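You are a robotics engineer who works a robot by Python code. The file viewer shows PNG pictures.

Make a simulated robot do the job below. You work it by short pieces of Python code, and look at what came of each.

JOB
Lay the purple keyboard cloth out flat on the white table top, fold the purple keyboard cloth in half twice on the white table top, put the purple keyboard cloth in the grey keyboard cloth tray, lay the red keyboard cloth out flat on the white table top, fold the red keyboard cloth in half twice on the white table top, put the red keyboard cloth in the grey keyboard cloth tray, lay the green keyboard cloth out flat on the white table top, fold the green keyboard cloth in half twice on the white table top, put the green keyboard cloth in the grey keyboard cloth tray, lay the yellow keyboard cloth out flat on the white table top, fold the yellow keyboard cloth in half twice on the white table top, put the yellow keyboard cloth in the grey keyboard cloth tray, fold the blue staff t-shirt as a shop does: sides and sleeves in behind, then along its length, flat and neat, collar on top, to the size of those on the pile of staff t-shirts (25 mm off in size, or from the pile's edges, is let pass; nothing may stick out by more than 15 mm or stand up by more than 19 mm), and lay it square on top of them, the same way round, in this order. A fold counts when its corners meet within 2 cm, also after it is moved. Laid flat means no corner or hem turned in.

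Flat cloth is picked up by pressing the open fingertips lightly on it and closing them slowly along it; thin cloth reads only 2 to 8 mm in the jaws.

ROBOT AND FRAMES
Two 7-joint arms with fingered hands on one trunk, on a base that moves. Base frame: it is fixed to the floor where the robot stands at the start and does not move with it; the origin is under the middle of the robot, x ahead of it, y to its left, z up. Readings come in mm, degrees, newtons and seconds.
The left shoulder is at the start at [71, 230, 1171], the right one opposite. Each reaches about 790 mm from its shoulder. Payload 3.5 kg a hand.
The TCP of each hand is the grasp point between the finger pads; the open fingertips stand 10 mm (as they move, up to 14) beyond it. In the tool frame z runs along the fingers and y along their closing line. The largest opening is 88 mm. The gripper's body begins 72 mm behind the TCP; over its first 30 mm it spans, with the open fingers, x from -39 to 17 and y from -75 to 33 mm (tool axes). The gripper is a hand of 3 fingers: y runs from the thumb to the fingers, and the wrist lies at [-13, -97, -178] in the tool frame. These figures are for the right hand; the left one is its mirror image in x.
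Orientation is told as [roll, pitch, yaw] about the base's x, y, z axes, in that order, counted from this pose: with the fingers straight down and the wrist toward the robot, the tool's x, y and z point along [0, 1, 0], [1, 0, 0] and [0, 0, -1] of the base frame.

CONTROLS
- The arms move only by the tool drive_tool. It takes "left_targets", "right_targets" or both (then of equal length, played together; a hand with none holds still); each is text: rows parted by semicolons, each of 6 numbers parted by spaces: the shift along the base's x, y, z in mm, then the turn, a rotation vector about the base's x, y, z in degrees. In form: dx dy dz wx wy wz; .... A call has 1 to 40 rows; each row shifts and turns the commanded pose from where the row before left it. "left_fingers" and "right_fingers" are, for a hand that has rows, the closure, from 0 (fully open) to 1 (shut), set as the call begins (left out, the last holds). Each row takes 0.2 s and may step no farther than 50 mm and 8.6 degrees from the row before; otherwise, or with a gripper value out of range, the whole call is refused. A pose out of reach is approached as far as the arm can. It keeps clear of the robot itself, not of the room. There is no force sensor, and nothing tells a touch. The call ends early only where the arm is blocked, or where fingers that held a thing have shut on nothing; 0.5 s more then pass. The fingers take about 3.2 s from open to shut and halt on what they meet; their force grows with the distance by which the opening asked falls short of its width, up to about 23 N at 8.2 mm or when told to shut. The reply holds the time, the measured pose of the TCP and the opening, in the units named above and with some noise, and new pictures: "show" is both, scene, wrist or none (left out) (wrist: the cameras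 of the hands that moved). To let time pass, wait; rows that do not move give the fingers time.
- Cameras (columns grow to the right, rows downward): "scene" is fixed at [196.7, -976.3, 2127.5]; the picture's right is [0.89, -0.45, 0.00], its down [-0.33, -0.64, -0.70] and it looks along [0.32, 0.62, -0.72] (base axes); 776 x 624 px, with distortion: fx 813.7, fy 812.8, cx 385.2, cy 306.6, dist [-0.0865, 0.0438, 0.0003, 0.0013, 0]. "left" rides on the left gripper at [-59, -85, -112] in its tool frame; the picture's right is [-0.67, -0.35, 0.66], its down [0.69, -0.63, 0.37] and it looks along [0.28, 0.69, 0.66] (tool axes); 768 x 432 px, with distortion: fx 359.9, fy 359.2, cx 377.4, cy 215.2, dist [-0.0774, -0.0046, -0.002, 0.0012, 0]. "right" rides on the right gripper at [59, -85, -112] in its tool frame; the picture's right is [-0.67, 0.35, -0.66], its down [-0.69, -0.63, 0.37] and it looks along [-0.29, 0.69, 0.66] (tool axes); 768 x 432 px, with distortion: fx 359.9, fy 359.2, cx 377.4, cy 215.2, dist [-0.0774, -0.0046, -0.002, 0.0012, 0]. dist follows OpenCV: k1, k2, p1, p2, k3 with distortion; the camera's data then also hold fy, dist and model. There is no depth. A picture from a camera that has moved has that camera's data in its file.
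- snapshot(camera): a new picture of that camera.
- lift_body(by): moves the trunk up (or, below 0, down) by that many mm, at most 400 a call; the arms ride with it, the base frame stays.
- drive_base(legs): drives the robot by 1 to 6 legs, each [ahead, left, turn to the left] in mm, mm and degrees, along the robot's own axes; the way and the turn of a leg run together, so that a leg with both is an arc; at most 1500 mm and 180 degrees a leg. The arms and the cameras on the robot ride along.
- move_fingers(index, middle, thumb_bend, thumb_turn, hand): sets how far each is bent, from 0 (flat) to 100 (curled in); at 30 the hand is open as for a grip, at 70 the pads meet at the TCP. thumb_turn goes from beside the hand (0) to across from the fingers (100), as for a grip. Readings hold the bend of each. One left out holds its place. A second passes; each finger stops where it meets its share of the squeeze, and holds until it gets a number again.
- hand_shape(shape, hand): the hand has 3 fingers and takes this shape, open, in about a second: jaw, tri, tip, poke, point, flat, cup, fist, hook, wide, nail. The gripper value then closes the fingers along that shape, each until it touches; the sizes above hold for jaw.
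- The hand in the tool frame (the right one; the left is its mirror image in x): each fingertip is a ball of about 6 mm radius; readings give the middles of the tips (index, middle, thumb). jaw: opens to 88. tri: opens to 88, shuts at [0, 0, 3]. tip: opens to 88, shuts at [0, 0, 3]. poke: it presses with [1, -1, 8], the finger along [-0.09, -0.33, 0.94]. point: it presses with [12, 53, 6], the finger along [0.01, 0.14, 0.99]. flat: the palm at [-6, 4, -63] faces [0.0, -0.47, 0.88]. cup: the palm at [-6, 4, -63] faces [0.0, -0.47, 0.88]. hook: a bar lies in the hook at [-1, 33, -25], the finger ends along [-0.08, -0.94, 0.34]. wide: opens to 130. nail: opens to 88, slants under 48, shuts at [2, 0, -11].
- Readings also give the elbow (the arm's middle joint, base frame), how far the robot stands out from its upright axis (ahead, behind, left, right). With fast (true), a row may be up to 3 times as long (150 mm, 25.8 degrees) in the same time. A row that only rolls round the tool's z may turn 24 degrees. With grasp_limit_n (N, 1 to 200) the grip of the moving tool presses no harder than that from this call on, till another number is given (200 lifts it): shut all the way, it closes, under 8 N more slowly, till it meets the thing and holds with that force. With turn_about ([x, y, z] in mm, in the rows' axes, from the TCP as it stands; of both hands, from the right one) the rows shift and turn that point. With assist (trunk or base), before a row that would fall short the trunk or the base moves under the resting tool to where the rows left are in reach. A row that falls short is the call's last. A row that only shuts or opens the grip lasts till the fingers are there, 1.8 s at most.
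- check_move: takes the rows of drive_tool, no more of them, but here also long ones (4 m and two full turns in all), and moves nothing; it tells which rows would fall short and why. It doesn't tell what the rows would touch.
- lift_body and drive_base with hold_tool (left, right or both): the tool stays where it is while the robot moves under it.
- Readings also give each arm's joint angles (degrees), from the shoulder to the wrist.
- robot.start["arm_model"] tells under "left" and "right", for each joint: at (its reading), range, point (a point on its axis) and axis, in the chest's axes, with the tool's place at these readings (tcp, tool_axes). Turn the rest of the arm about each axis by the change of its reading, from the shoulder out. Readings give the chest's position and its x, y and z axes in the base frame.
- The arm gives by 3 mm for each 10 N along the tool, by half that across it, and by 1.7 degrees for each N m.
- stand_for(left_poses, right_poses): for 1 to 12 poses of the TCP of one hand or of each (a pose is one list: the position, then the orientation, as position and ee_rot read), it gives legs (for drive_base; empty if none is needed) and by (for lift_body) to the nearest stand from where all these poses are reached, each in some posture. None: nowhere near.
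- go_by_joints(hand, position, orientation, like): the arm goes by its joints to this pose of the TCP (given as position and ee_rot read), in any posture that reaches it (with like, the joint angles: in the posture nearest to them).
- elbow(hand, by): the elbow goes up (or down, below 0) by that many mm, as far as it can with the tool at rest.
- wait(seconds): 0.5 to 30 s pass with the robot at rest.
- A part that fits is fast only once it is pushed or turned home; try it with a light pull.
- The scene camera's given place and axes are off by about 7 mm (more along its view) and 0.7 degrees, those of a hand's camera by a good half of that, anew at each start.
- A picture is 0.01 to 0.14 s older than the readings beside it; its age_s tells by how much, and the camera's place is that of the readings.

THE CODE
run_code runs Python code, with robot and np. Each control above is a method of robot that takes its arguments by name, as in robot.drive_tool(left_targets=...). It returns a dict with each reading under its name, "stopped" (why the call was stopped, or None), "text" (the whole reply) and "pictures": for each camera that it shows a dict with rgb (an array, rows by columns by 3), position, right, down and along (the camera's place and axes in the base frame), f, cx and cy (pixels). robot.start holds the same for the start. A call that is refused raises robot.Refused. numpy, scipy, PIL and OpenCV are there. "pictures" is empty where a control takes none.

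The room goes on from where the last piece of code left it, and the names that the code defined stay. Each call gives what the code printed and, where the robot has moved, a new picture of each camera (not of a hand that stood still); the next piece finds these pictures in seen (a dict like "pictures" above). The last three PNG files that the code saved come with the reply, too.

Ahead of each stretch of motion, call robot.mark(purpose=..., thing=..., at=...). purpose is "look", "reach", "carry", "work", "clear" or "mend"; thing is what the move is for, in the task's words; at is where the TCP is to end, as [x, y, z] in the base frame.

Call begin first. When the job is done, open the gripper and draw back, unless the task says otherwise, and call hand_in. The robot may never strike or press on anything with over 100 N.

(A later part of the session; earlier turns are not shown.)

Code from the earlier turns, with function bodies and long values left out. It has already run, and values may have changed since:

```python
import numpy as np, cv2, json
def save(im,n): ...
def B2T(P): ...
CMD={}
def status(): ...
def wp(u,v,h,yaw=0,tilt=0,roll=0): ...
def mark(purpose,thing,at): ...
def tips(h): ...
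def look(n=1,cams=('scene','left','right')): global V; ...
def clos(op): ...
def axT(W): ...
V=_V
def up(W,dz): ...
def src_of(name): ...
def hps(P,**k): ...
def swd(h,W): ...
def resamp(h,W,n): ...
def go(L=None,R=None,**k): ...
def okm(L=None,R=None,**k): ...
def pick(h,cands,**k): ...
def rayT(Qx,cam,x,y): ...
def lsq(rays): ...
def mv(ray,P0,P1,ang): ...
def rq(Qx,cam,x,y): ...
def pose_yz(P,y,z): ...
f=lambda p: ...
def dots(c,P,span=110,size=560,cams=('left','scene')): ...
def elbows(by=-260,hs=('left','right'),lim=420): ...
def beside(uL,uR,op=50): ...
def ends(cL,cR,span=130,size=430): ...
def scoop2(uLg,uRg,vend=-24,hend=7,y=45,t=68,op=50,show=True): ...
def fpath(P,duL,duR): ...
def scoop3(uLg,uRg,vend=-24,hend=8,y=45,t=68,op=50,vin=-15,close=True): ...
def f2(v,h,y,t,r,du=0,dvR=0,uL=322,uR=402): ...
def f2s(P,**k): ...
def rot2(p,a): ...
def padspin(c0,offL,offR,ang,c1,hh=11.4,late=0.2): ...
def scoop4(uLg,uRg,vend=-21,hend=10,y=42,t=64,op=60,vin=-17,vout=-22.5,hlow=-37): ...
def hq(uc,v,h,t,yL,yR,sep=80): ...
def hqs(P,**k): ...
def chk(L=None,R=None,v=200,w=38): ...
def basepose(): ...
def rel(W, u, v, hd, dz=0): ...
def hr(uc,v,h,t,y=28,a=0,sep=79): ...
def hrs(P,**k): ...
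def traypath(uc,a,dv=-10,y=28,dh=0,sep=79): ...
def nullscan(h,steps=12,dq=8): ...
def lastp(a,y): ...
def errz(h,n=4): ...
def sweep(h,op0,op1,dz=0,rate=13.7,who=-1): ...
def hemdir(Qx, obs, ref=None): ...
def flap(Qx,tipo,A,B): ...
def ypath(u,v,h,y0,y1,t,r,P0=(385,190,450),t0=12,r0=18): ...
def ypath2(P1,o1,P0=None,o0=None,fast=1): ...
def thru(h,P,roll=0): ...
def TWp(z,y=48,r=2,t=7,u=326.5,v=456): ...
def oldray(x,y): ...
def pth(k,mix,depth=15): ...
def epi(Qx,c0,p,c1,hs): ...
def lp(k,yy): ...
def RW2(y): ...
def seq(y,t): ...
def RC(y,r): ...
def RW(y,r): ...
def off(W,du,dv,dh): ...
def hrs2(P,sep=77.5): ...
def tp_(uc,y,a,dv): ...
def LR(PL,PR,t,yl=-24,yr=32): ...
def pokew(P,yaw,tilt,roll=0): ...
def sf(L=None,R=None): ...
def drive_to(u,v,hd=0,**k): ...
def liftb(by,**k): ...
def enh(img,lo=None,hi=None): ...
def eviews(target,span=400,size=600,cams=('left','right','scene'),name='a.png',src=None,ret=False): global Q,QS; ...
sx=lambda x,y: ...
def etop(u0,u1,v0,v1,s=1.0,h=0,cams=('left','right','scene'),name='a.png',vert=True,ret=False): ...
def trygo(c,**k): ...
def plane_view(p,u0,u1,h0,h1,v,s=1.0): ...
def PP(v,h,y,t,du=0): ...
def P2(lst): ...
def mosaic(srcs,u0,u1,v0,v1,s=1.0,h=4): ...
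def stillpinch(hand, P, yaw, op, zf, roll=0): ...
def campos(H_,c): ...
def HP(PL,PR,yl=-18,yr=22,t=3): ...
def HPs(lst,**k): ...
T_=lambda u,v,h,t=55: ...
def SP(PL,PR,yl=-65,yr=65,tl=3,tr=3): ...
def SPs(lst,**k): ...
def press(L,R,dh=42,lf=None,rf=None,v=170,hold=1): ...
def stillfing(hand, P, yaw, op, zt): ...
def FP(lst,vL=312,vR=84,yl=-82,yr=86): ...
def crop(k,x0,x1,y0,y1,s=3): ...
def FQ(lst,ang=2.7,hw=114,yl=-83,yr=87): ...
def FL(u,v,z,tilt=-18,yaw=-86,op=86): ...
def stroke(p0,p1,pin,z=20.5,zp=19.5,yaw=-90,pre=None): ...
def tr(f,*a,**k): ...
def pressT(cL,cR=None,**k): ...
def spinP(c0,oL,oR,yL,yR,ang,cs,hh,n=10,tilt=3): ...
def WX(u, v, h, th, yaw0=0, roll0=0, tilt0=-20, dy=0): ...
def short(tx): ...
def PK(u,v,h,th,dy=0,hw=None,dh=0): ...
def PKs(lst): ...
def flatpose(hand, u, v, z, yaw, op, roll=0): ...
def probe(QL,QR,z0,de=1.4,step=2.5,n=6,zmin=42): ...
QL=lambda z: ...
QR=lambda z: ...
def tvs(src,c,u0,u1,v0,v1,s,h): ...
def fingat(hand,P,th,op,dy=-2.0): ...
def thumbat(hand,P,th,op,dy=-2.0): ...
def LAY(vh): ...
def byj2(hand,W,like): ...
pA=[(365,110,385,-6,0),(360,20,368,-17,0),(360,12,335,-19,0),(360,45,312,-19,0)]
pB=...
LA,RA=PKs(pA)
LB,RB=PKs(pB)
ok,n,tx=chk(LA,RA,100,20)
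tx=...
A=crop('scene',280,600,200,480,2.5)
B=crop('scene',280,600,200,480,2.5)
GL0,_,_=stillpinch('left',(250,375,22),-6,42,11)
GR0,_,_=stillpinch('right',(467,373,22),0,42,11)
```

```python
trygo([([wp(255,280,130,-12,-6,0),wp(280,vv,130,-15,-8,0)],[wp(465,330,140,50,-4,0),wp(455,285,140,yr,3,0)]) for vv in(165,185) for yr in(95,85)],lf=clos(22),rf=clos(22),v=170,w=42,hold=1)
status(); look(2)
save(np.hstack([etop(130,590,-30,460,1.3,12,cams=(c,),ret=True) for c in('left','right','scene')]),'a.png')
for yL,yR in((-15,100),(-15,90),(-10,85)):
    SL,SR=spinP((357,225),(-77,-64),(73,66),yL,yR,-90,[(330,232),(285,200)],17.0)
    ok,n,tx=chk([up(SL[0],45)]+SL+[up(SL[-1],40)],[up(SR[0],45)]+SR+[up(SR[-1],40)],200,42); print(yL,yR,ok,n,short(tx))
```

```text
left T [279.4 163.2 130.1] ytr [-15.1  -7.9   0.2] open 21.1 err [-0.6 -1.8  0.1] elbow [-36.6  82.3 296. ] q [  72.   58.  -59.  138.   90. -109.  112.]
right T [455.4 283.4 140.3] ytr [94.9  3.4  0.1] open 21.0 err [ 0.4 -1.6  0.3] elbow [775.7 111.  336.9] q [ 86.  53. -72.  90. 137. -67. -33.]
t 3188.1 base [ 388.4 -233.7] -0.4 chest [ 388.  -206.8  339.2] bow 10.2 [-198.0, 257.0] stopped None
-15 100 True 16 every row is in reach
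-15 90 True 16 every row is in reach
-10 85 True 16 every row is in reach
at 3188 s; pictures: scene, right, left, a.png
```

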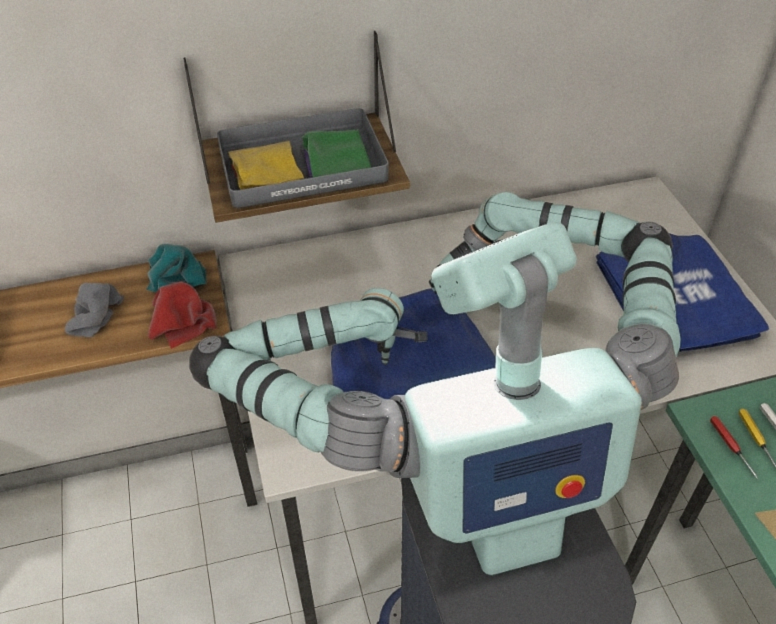

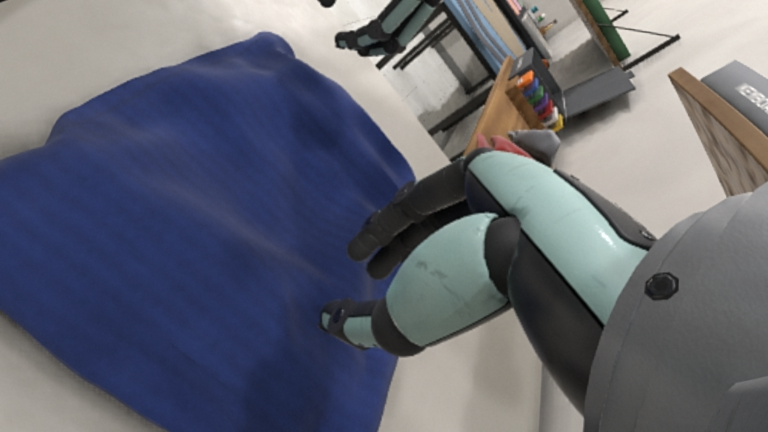

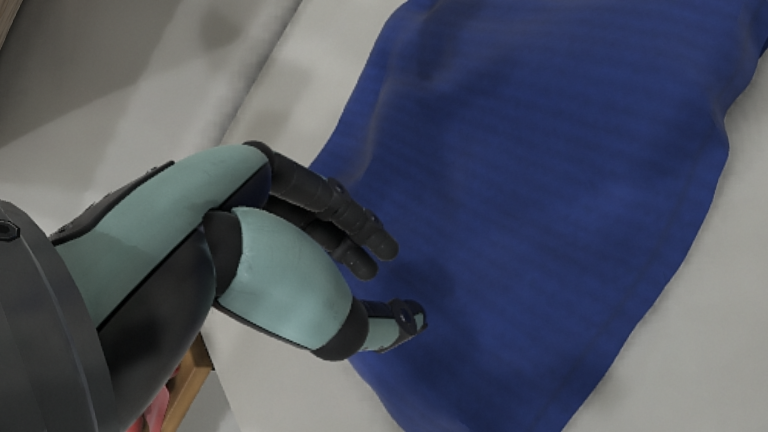

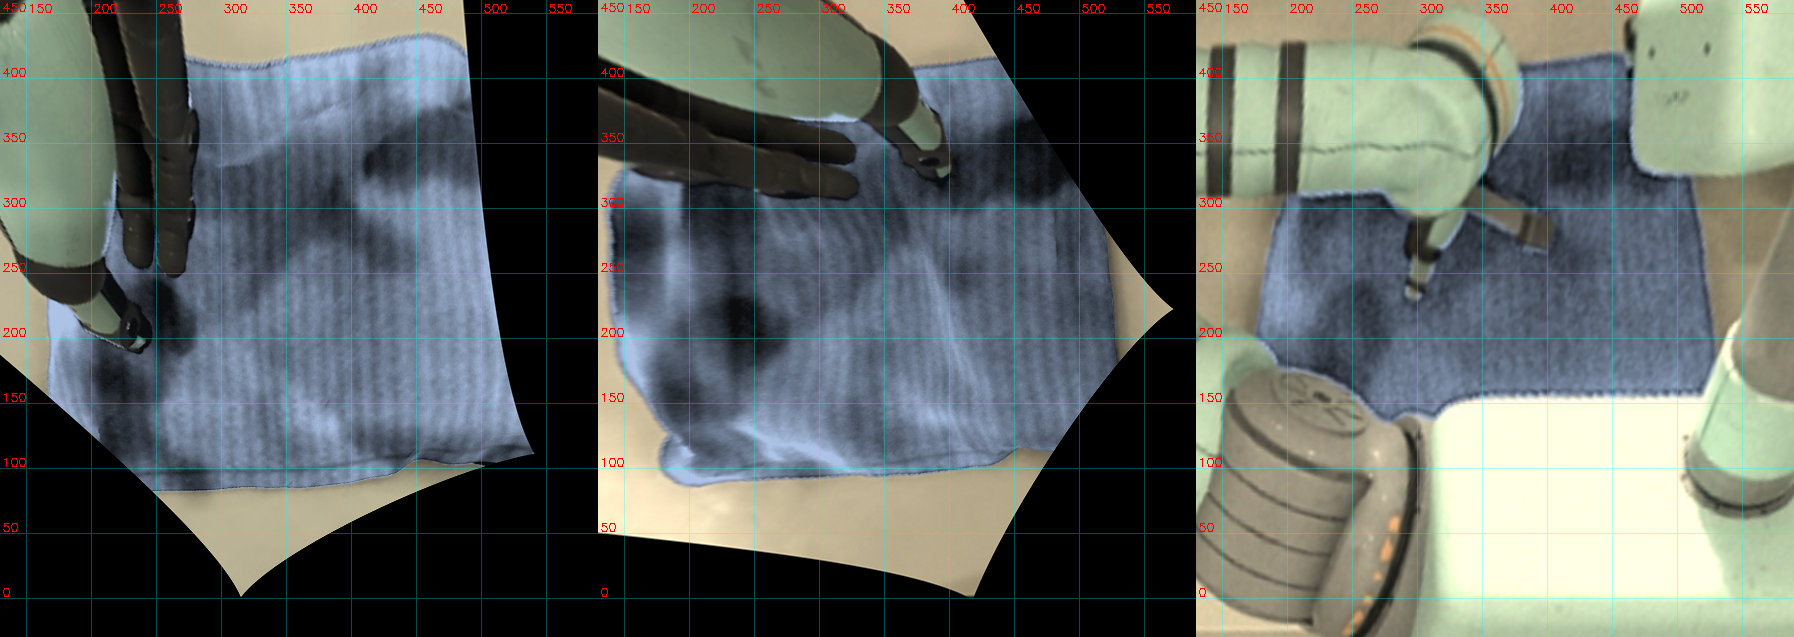

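```python
c0=(355,250); oL=(-80,-66); oR=(78,66)
mark('work','blue staff t-shirt',(335,118,16))
QL=lambda z: wp(c0[0]+oL[0],c0[1]+oL[1],z,-13,3,0); QR=lambda z: wp(c0[0]+oR[0],c0[1]+oR[1],z,100,3,0)
SL,SR=spinP(c0,oL,oR,-13,100,-94,[(315,238),(268,203)],16.0)
ok,n,tx=chk([up(SL[0],45)]+SL+[up(SL[-1],40)],[up(SR[0],45)]+SR+[up(SR[-1],40)],200,42); print(ok,short(tx)); assert ok
go(L=QL(50),R=QR(50),v=130)
z=probe(QL,QR,21,de=1.6,step=2.5,zmin=11); print(z)
SL,_=spinP(c0,oL,oR,-13,100,-94,[(315,238),(268,203)],z[0]); _,SR=spinP(c0,oL,oR,-13,100,-94,[(315,238),(268,203)],z[1])
tr(go,L=SL[1:],R=SR[1:],v=70,w=20,hold=1)
print(tips('left')[:,2],tips('right')[:,2],errz('left'),errz('right'))
mark('reach','blue staff t-shirt',(130,70,12))
trygo([([up(SL[-1],40),wp(175,300,140,y,0,0)],[up(SR[-1],40),wp(330,135,140,yr,-8,0)]) for y,yr in((-105,40),(-100,25),(-95,10))],v=[80,150],w=42,hold=1)
status(); look(2)
save(np.hstack([etop(40,500,-20,430,1.3,12,cams=(c,),ret=True) for c in('left','right','scene')]),'a.png')
```

```text
True every row is in reach
base [0.5 1.1]
[18.5 18.5] [0.4 0.7] [np.float64(16.32067857096399), np.float64(16.265991497165032)]
[16. 16.] [1.3 2.3] [np.float64(15.500749155722815), np.float64(16.415089998942676)]
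[13.5 16. ] [3.1 2.2] [np.float64(13.207441862161204), np.float64(16.345743836371184)]
[13.5 16. ]
[13.8 13.8 13.6] [14.7 16.5 16.6] [-0.7 -1.2  3. ] [ 0.5 -0.8  2.4]
left T [174.6 298.7 139.8] ytr [-105.1    0.1    0. ] open 21.3 err [-0.4 -1.3 -0.2] elbow [-47.2  79.  350. ] q [ 83.  65. -72.  80. 155. -88. -53.]
right T [329.8 133.9 140.6] ytr [39.8 -7.9 -0.1] open 19.9 err [-0.2 -1.1  0.6] elbow [644.  120.2 210. ] q [  71.   20.  -53.  122.   92. -128.  101.]
t 3203.8 base [ 388.4 -233.7] -0.4 chest [ 386.9 -206.5  338.6] bow 10.3 [-198.0, 257.0] stopped None
at 3204 s; pictures: scene, right, left, a.png
```

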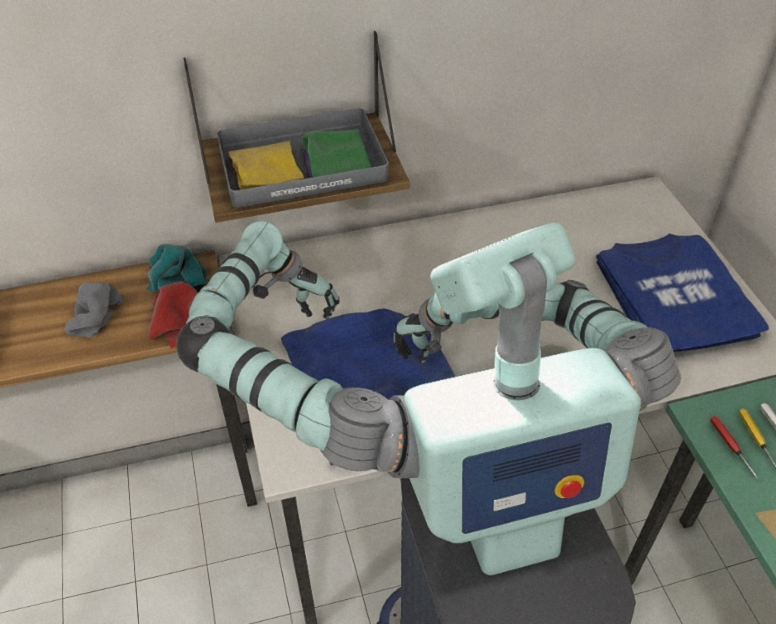

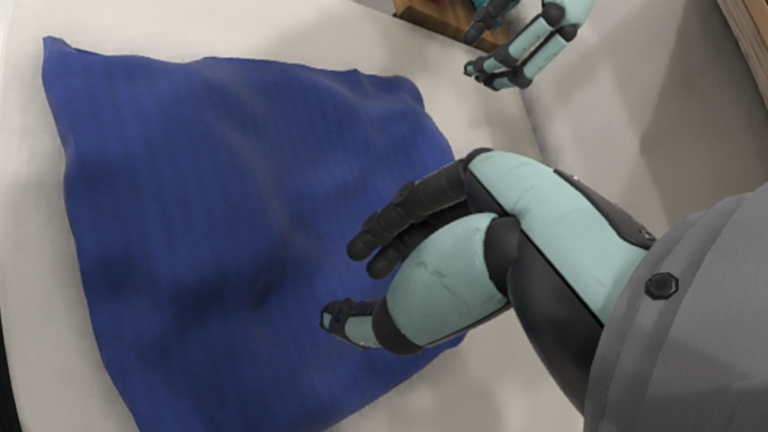

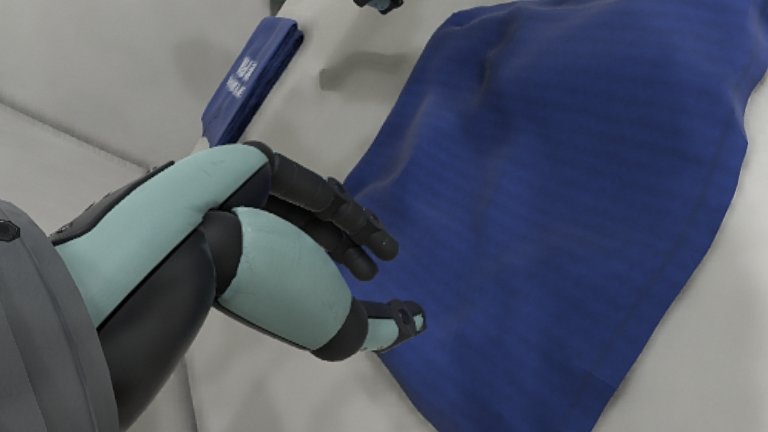

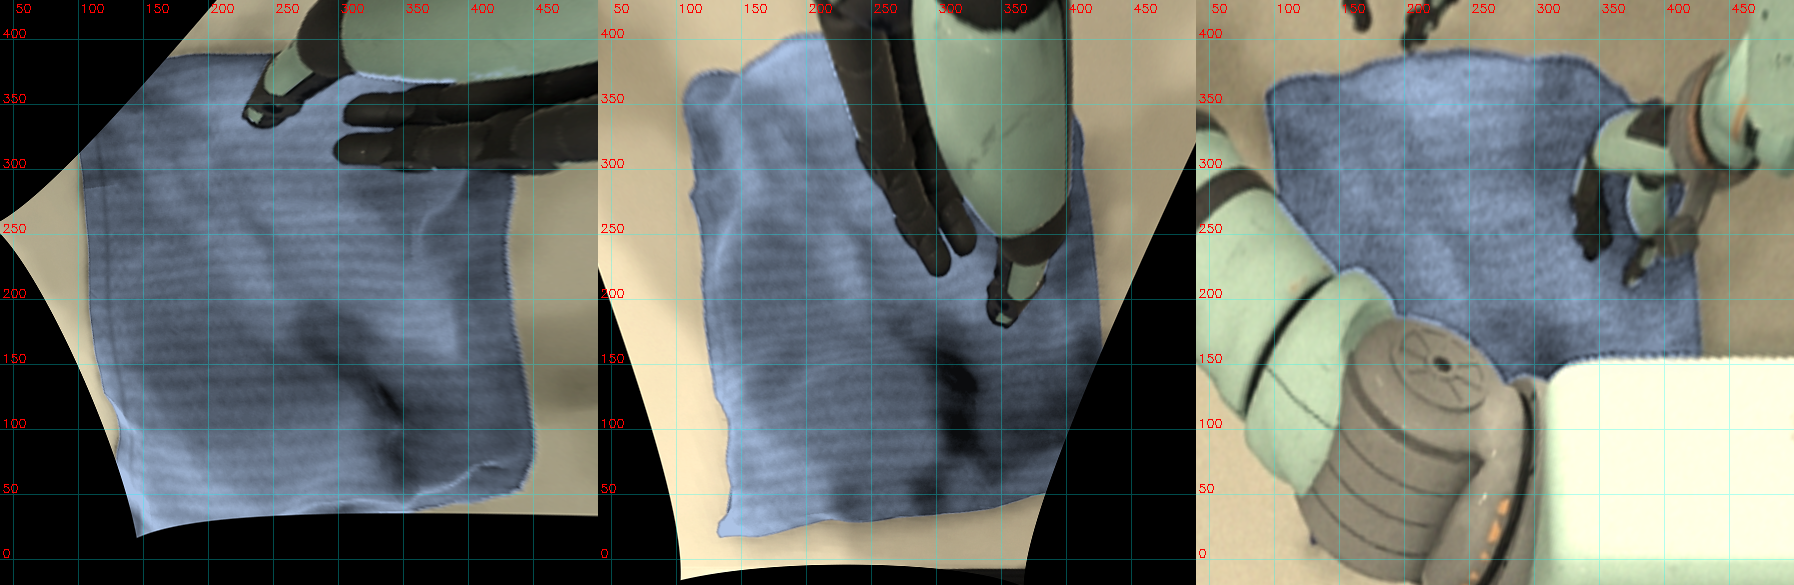

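```python
mark('reach','blue staff t-shirt',(160,50,12))
c=[([wp(150,325,110,-95,0,0),wp(125,338,70,-84,0,0)],[wp(260,90,120,65,-5,0),wp(172,58,70,yr,t,0)]) for yr,t in((92,0),(85,0),(92,-10))]
trygo(c,lf=clos(46),rf=clos(46),v=150,w=42,hold=1)
status(); look(3)
save(np.hstack([eviews((125,335,8),span=200,size=750,cams=('left',),ret=True),eviews((155,60,8),span=200,size=750,cams=('right',),ret=True)]),'a.png')
save(np.hstack([etop(60,260,230,420,3.5,8,cams=('left',),ret=True),etop(80,280,-10,180,3.5,8,cams=('right',),ret=True)]),'b.png')
```

```text
left T [124.6 336.5  70. ] ytr [-84.    0.3  -0.2] open 45.6 err [-0.4 -1.5  0. ] elbow [-56.3  68.9 316. ] q [ 74.  64. -72.  72. 147. -73. -54.]
right T [171.9  56.1  70.2] ytr [91.7 -0.   0. ] open 43.9 err [-0.1 -1.9  0.2] elbow [544.1  80.  167. ] q [ 66.  -1. -62.  98.  75. -88.  31.]
t 3206.0 base [ 388.4 -233.7] -0.4 chest [ 386.3 -207.1  339.4] bow 10.2 [-198.0, 257.0] stopped None
at 3206 s; pictures: scene, right, left, a.png, b.png
```

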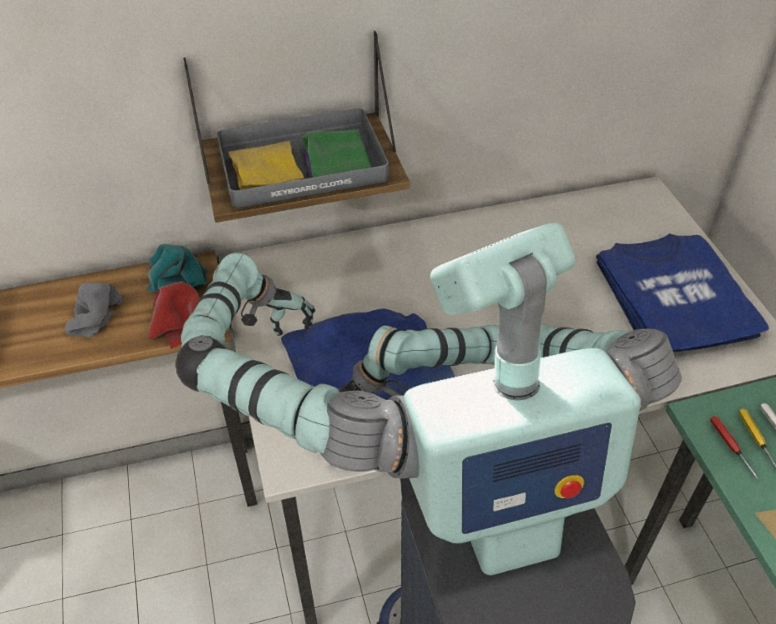

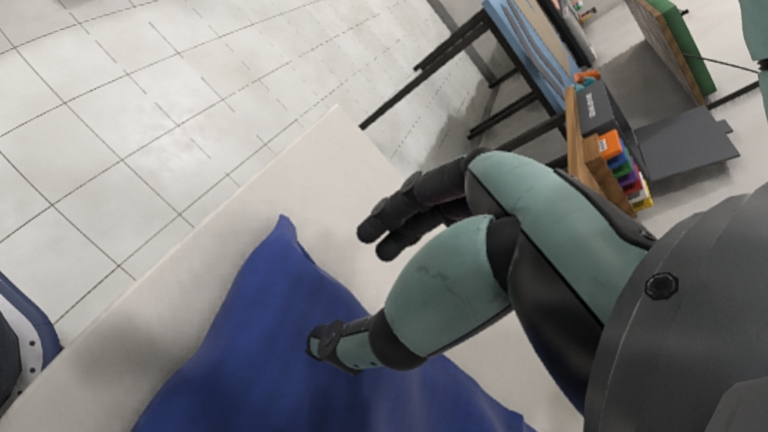

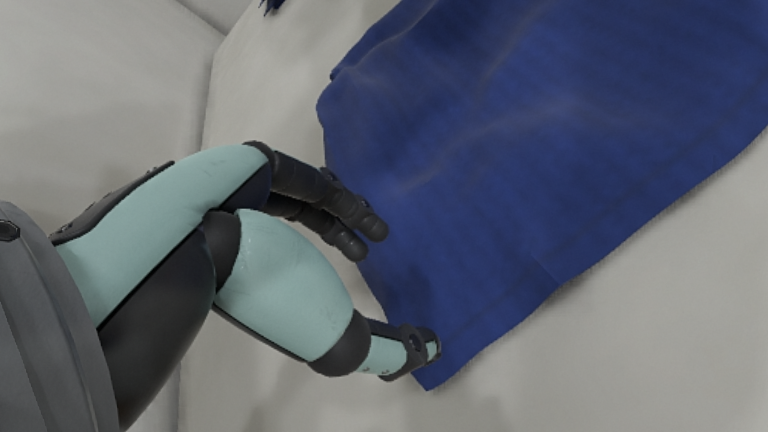

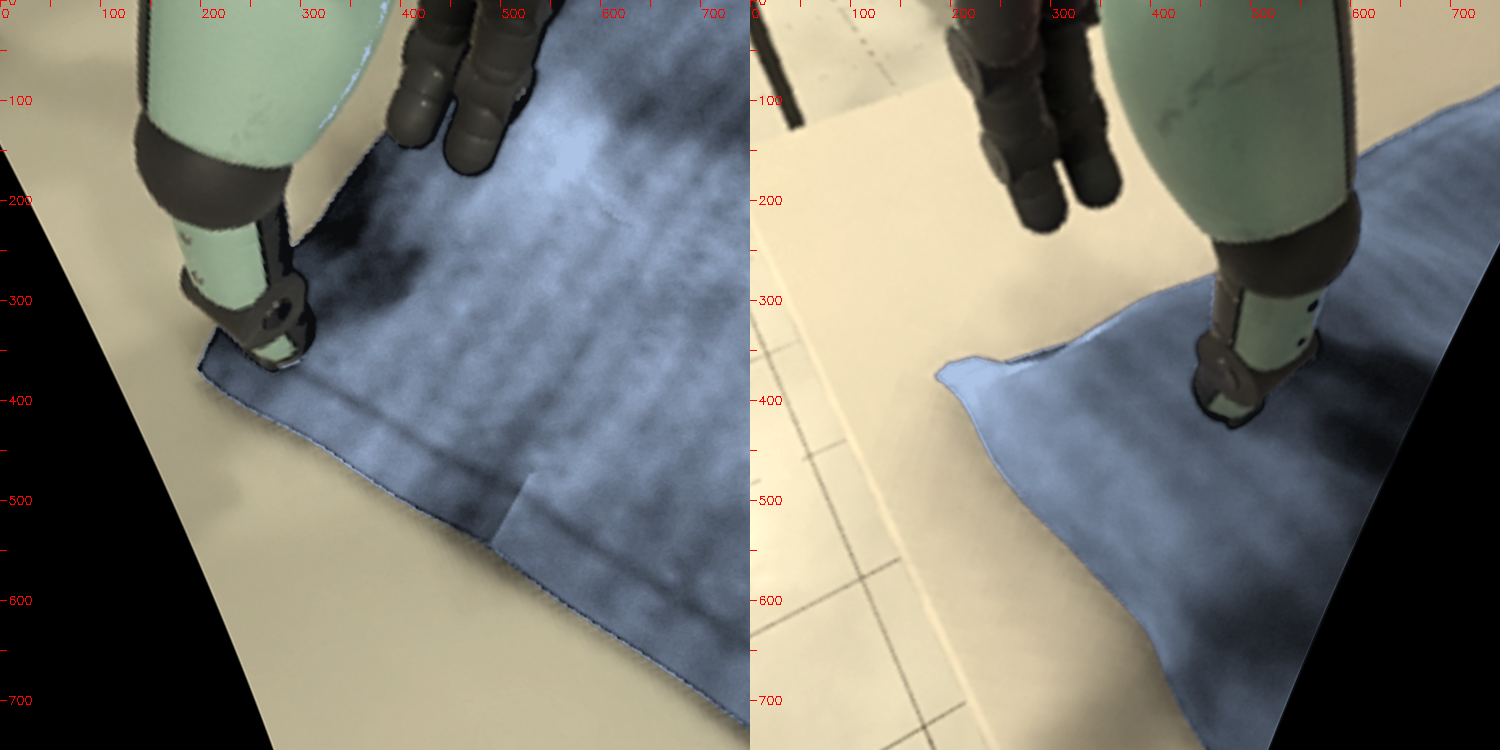

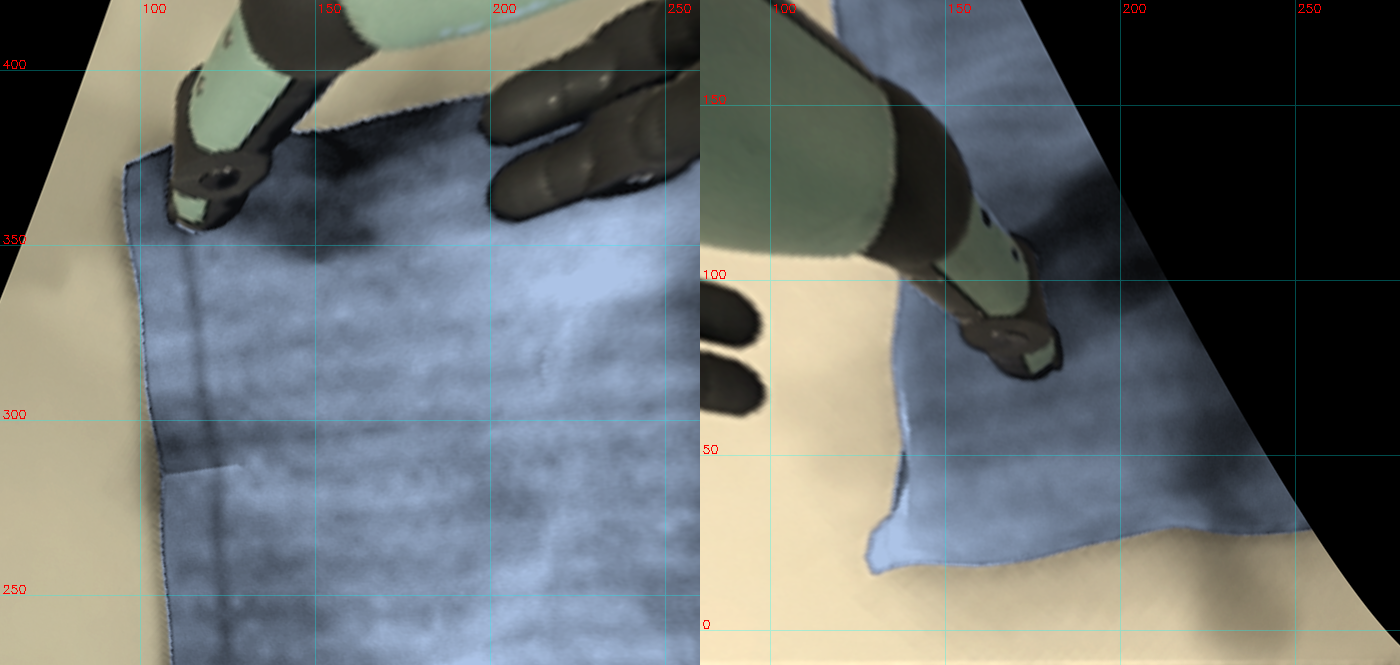

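```python
OP=34
def PL(z): return stillpinch('left',(108,350,z),-84,OP,z+0.6)
def PR(z): return stillfing('right',(148,44,z),92,OP,z+0.6)
trygo([([off(PL(9)[0],0,0,22)],[off(PR(9)[0],0,0,22)])],lf=clos(OP),rf=clos(OP),v=80,hold=1)
print(errz('left'),errz('right'))
for z in(15,12,9.3):
    go(L=PL(z)[0],R=PR(z)[0],v=25)
    print(z,tips('left')[:,2],tips('right')[:,2],errz('left')[2],errz('right')[2])
print(tips('left'),tips('right'))
look(2)
save(np.hstack([eviews((130,345,8),span=160,size=750,cams=('left',),ret=True),eviews((165,48,8),span=160,size=750,cams=('right',),ret=True)]),'a.png')
```

```text
[-0.6 -1.2 -0.4] [ 0.5 -1.3  0.2]
15 [15.8 15.6 13.4] [15.6 14.3 15. ] -0.4688034435988584 0.15186080262606083
12 [13.2 13.  10.8] [12.8 11.5 11.6] -0.06880344359888113 0.3518608026261063
9.3 [10.9 11.6  9.3] [11.6 10.3 10.5] 1.231196556401187 1.8518608026261063
[[154.9 348.6  10.9]
 [154.4 362.1  11.6]
 [106.9 348.    9.3]] [[148.6  33.9  11.6]
 [148.1  48.2  10.3]
 [195.4  41.2  10.5]]
at 3214 s; pictures: scene, right, left, a.png
```

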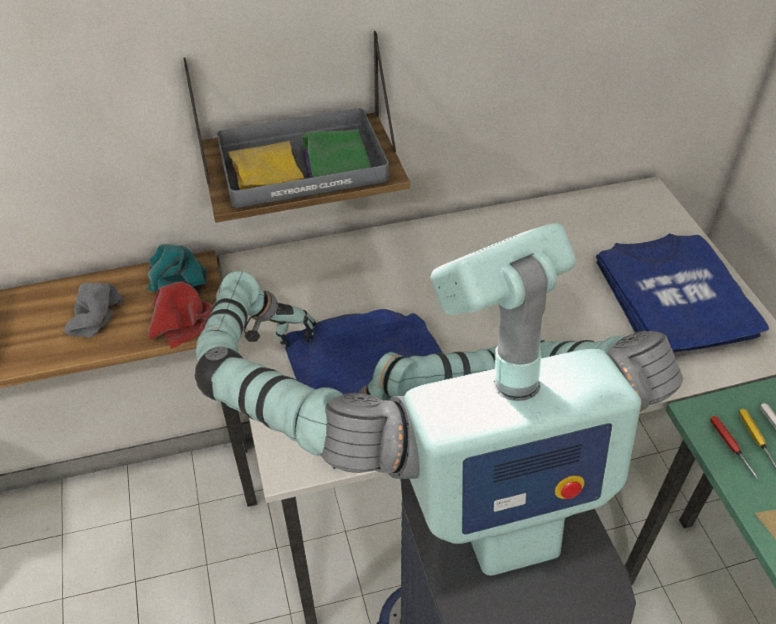

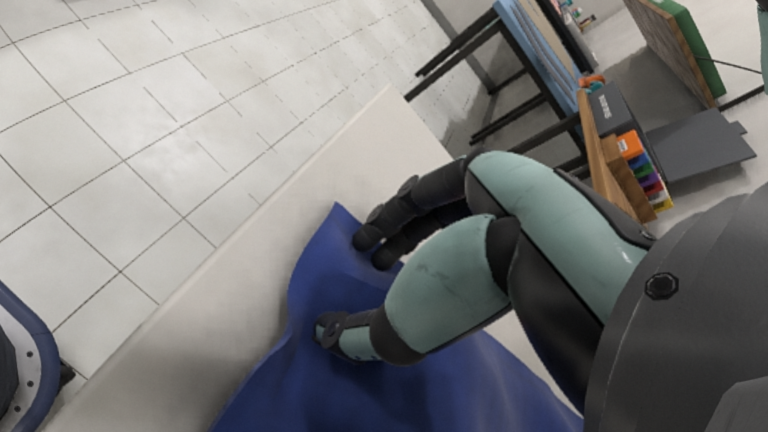

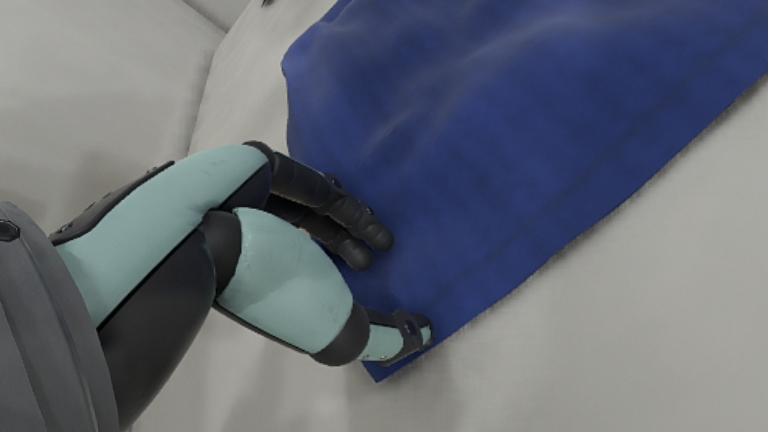

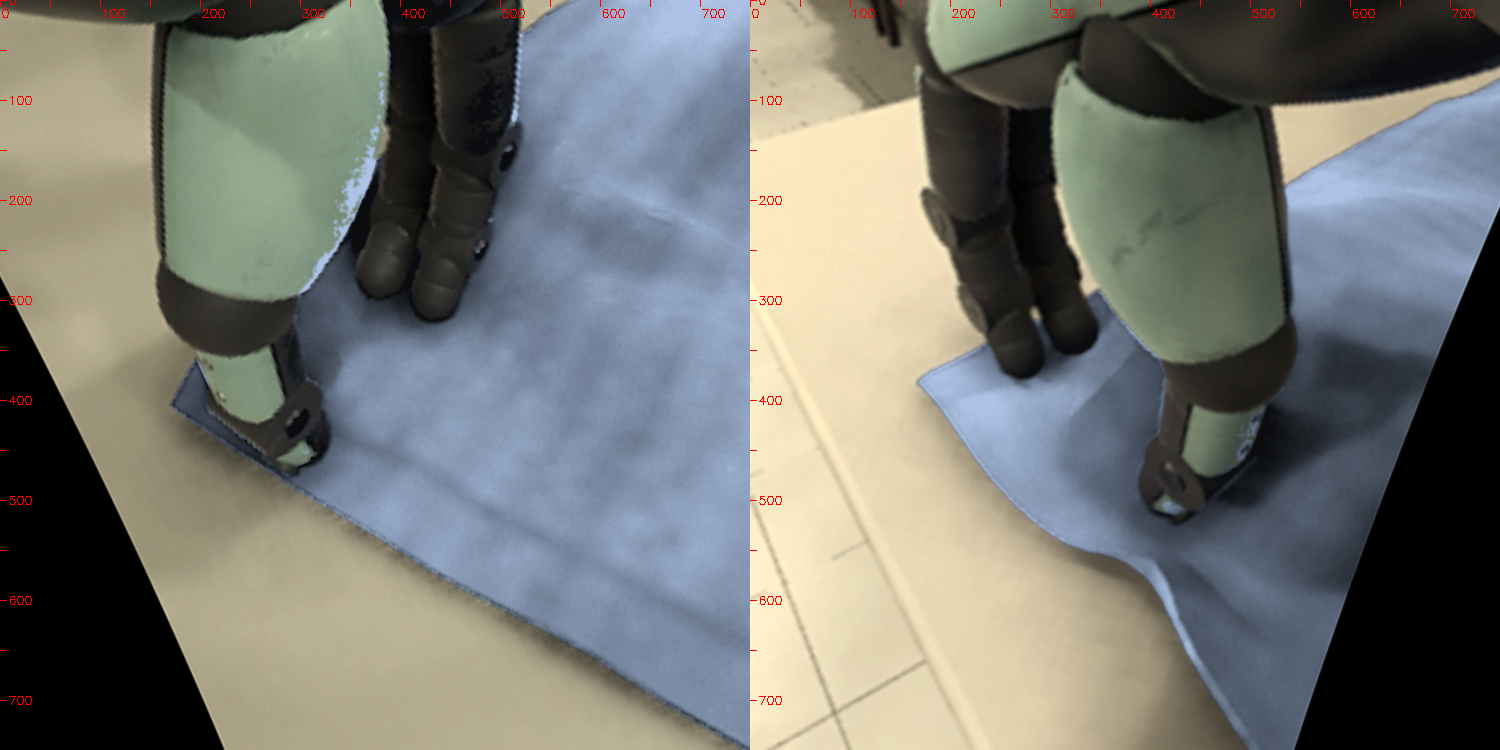

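```python
tr(go,L=off(PL(9.0)[1],2,0,0),R=off(PR(9.0)[1],2,0,0),lf=1.0,rf=1.0,v=12.5,ease=False,hold=4)
print(tips('left'),tips('right'))
mark('work','blue staff t-shirt',(760,60,30))
pl=B2T(CMD['left'][0]); pr=B2T(CMD['right'][0]); print(pl,pr)
tr(go,L=[wp(pl[0]+4,pl[1]-1,45,-84,3,0),wp(pl[0]+28,pl[1]-1,105,-84,6,0)],R=[wp(pr[0]+4,pr[1]+2,45,92,-3,0),wp(pr[0]+26,pr[1]+7,105,92,-6,0)],v=60,hold=1)
status(); print(tips('left'),tips('right')); look(3)
save(np.hstack([eviews((170,300,45),span=330,size=750,cams=('left',),ret=True),eviews((190,90,45),span=330,size=750,cams=('right',),ret=True)]),'a.png')
save(crop('scene',230,480,270,480,4),'b.png')
```

```text
[[120.4 344.    8.7]
 [119.5 358.    9.9]
 [106.  348.1   9.6]] [[157.8  35.5  10.9]
 [155.1  50.6  10. ]
 [171.9  41.7  11.6]]
[116.4 350.7  11.7] [156.5  42.2  11.6]
left T [144.  348.6 104. ] ytr [-83.9   6.3   0.1] open 0.0 err [-0.4 -1.1 -1. ] elbow [-51.4  70.  300. ] q [ 70.  62. -58.  70. 146. -80. -49.]
right T [182.1  47.3 104.5] ytr [92.1 -5.9  0.1] open 0.0 err [-0.4 -1.9 -0.5] elbow [537.5 121.5 245. ] q [ 83.   3. -68. 100.  87. -85.  41.]
t 3219.5 base [ 388.4 -233.7] -0.4 chest [ 386.2 -206.8  339.3] bow 10.2 [-198.0, 257.0] stopped None
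[[148.  343.2  99.6]
 [147.  357.2 100.9]
 [133.5 347.3  99.8]] [[183.4  42.5 102.3]
 [181.5  57.7 100.9]
 [197.5  48.2 102.7]]
at 3221 s; pictures: scene, right, left, a.png, b.png
```

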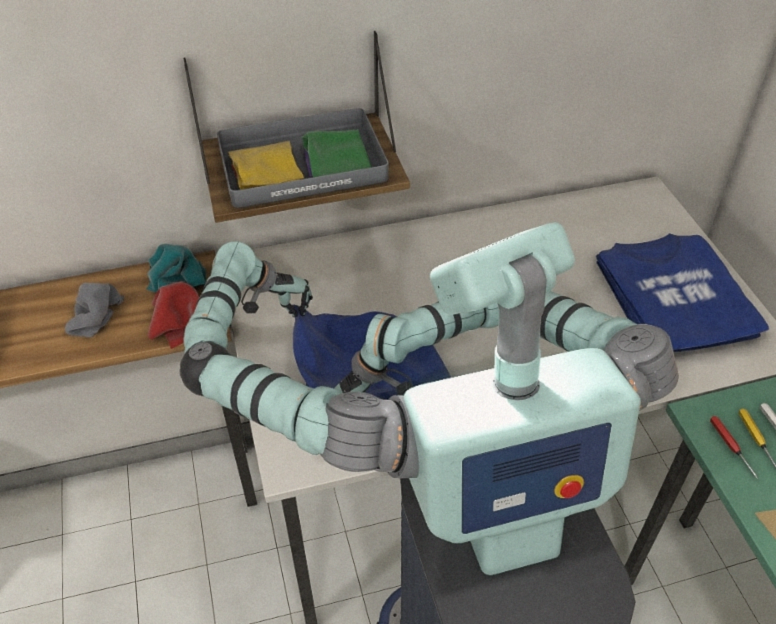

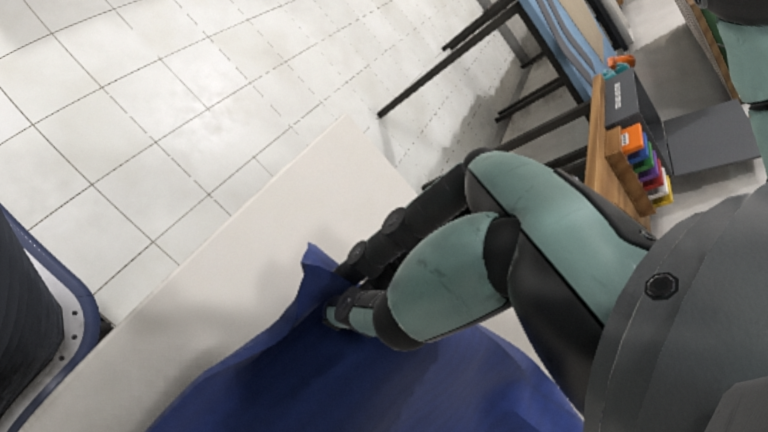

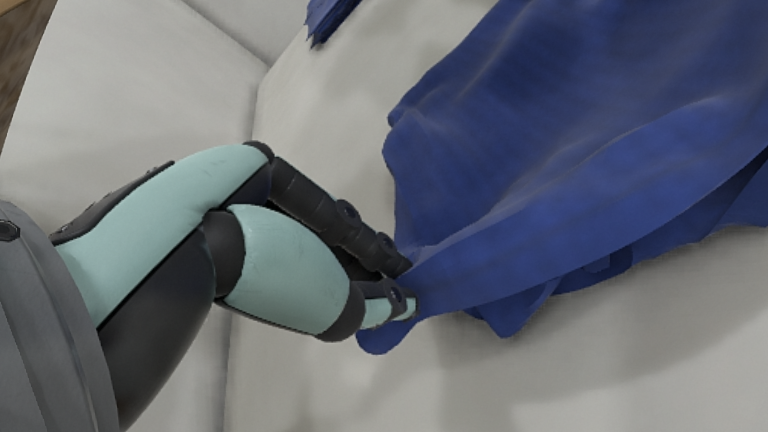

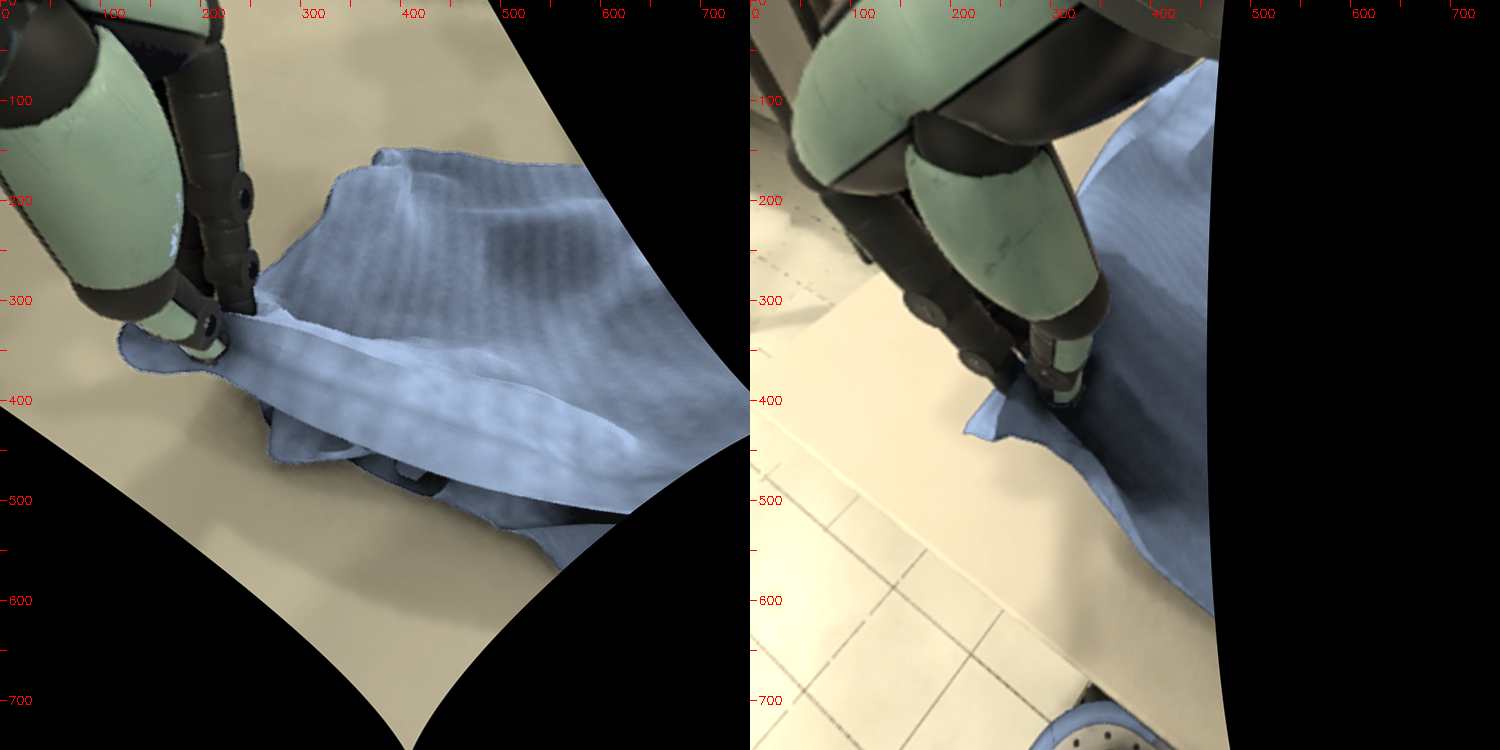

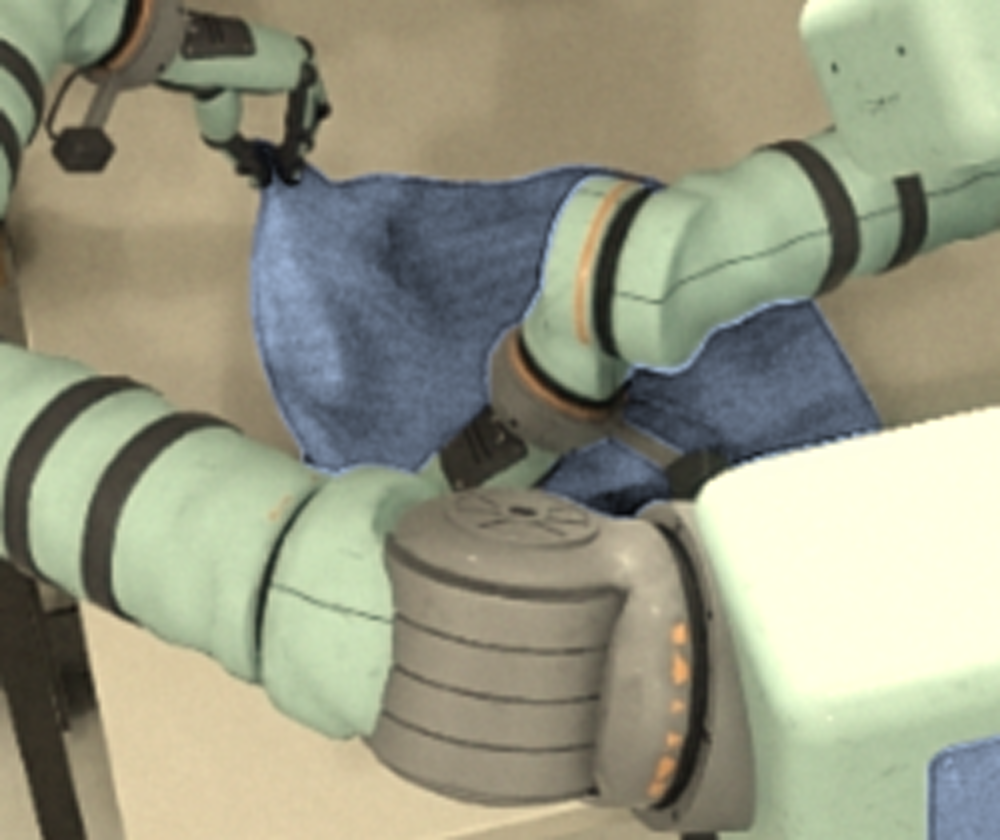

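```python
def HQ(lst,yl=-84,yr=92,hw=152):
    L=[];R=[]
    for u,v,h,a,tl,tr_ in lst:
        r=np.radians(a); L.append(wp(u-hw*np.sin(r),v+hw*np.cos(r),h,yl+a-7,tl,0)); R.append(wp(u+hw*np.sin(r),v-hw*np.cos(r),h,yr+a-7,tr_,0))
    return L,R
L1,R1=HQ([(230,196,175,7,8,-8),(315,190,242,6,6,-6)])
st=(622,-197,0); sel=None
for vv,tl,yl in((200,-25,-84),(194,-20,-76),(188,-15,-70),(180,-8,-66)):
    L2,R2=HQ([(549,226,242,6,6,-6),(650,215,168,5,-4,10),(712,vv+4,88,4,tl*.8,24),(748,vv,26,3,tl,30)],yl=yl)
    ok,n,tx=chk([rel(w,*st) for w in L2],[rel(w,*st) for w in R2],150,30); print(vv,tl,yl,ok,short(tx))
    if ok: sel=(L2,R2); break
ok,n,tx=chk(L1,R1,90,30); print(ok,short(tx)); assert ok and sel
tr(go,L=L1,R=R1,v=90,w=25)
drive_to(*st); status(); look(1); A=crop('scene',230,680,220,480,3)
tr(go,L=L2[1:],R=R2[1:],v=[85,75,55],w=25,hold=1)
status(); print(tips('left'),tips('right')); look(3)
save(A,'b.png'); etop(40,860,-20,460,1.7,6,cams=('scene',),name='c.png')
save(np.hstack([enh(V['left']['rgb']),enh(V['right']['rgb'])]),'a.png')
```

```text
200 -25 -84 False left hand would fall short: row 19 (row 19: the arm would meet the robot's body; short by 9.0 mm and 1.0 degrees; the last pose is in reach with the t | right hand would fall short: row 11, 12, 13, 14, 15, 16, 17, 18, 19 (row 11: joint 4 at its end (1 is at the shoulder); short by 20.0 mm and 2.0 degre
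194 -20 -76 False right hand would fall short: row 11, 12, 13, 14, 15, 16, 17, 18, 19 (row 11: joint 4 at its end (1 is at the shoulder); short by 20.0 mm and 2.0 degre
188 -15 -70 False right hand would fall short: row 11, 12, 13, 14, 15, 16, 17, 18, 19 (row 11: joint 4 at its end (1 is at the shoulder); short by 20.0 mm and 2.0 degre
180 -8 -66 False right hand would fall short: row 11, 12, 13, 14, 15, 16, 17, 18, 19 (row 11: joint 4 at its end (1 is at the shoulder); short by 20.0 mm and 2.0 degre
True every row is in reach
Traceback (most recent call last):
  File "code876", line 12, in <module>
    ok,n,tx=chk(L1,R1,90,30); print(ok,short(tx)); assert ok and sel
                                                          ^^^^^^^^^^
AssertionError
at 3224 s; pictures: scene
```

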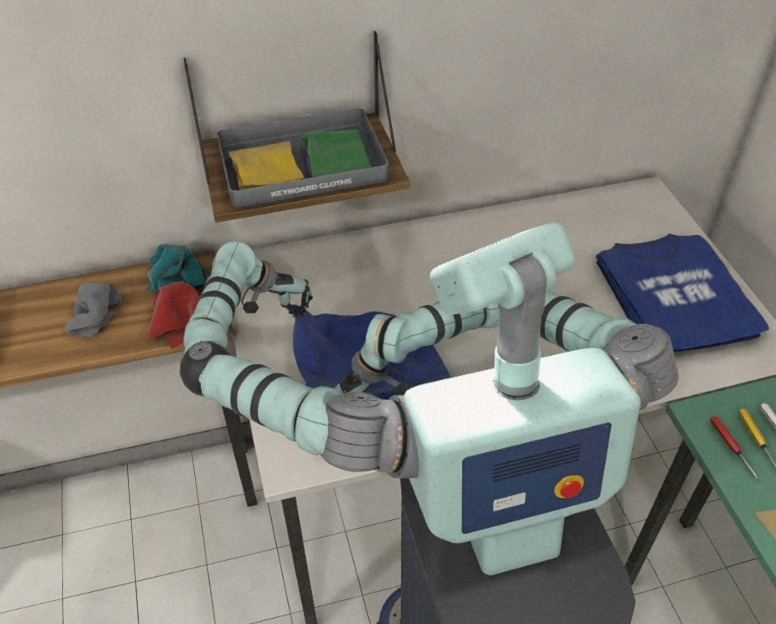

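```python
L1,R1=HQ([(230,198,175,7,8,-8),(320,205,245,6,6,-6)])
st=(590,-236,0); st2=(605,-228,-15)
L2,R2=HQ([(522,202,245,6,6,-6),(630,212,185,5,0,4)])
ok2,n,tx=chk([rel(w,*st) for w in L2],[rel(w,*st) for w in R2],150,30); print(ok2,short(tx))
sel=None
for vv,tl,yl in((212,-25,-84),(205,-20,-80),(198,-15,-76),(188,-8,-70)):
    L3,R3=HQ([(630,212,185,5,0,4),(706,vv,98,4,tl*.6,18),(748,vv,26,3,tl,30)],yl=yl)
    ok,n,tx=chk([rel(w,*st2) for w in L3],[rel(w,*st2) for w in R3],150,30); print(vv,tl,yl,ok,short(tx))
    if ok: sel=(L3,R3); break
ok,n,tx=chk(L1,R1,90,30); print(ok,short(tx)); assert ok and ok2 and sel
tr(go,L=L1,R=R1,v=90,w=25)
drive_to(*st); look(1); A=crop('scene',230,680,220,480,3)
tr(go,L=L2[1:],R=R2[1:],v=85,w=25)
drive_to(*st2,hold_tool='both'); status()
tr(go,L=L3[1:],R=R3[1:],v=[75,55],w=25,hold=1)
status(); print(tips('left'),tips('right')); look(3)
save(A,'b.png'); etop(40,860,-20,460,1.7,6,cams=('scene',),name='c.png')
save(np.hstack([enh(V['left']['rgb']),enh(V['right']['rgb'])]),'a.png')
```

```text
True every row is in reach
212 -25 -84 True every row is in reach
True every row is in reach
left T [609.1 362.6 185.1] ytr [-85.9  -0.    0.1] open 0.0 err [0. 0. 0.] elbow [280.8 191.5 363. ] q [ 87.  62. -68.  87. 130. -68. -14.]
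right T [639.2  60.7 184.9] ytr [90.2  3.9 -0.1] open 0.0 err [0. 0. 0.] elbow [996.1  29.3 220. ] q [ 68.  31. -45. 131. 110. -94.  26.]
t 3239.8 base [ 606.6 -227.2] -14.8 chest [ 610.9 -202.   340.2] bow 10.2 [-199.0, 256.0] stopped None
left T [741.5 364.1  25.7] ytr [-87.8 -25.2   0.3] open 0.0 err [ 1.5  0.3 -0.3] elbow [516.8 186.6 294. ] q [ 91.  14. -81.  36. 120. -79. -13.]
right T [757.1  59.6  26.2] ytr [88.2 29.9 -0.3] open 0.0 err [ 1.2 -0.6  0.2] elbow [1032.  -201.2   90. ] q [ 17.  37. -23. 117. 122. -85. -42.]
t 3243.9 base [ 606.6 -227.2] -14.7 chest [ 612.5 -202.5  339.8] bow 10.2 [-199.0, 256.0] stopped None
[[742.4 358.4  20.1]
 [742.  372.6  20.5]
 [730.4 363.5  27.6]] [[756.6  54.7  23.7]
 [754.1  70.4  21.7]
 [768.4  58.9  16.5]]
at 3245 s; pictures: scene, right, left, b.png, c.png, a.png
```

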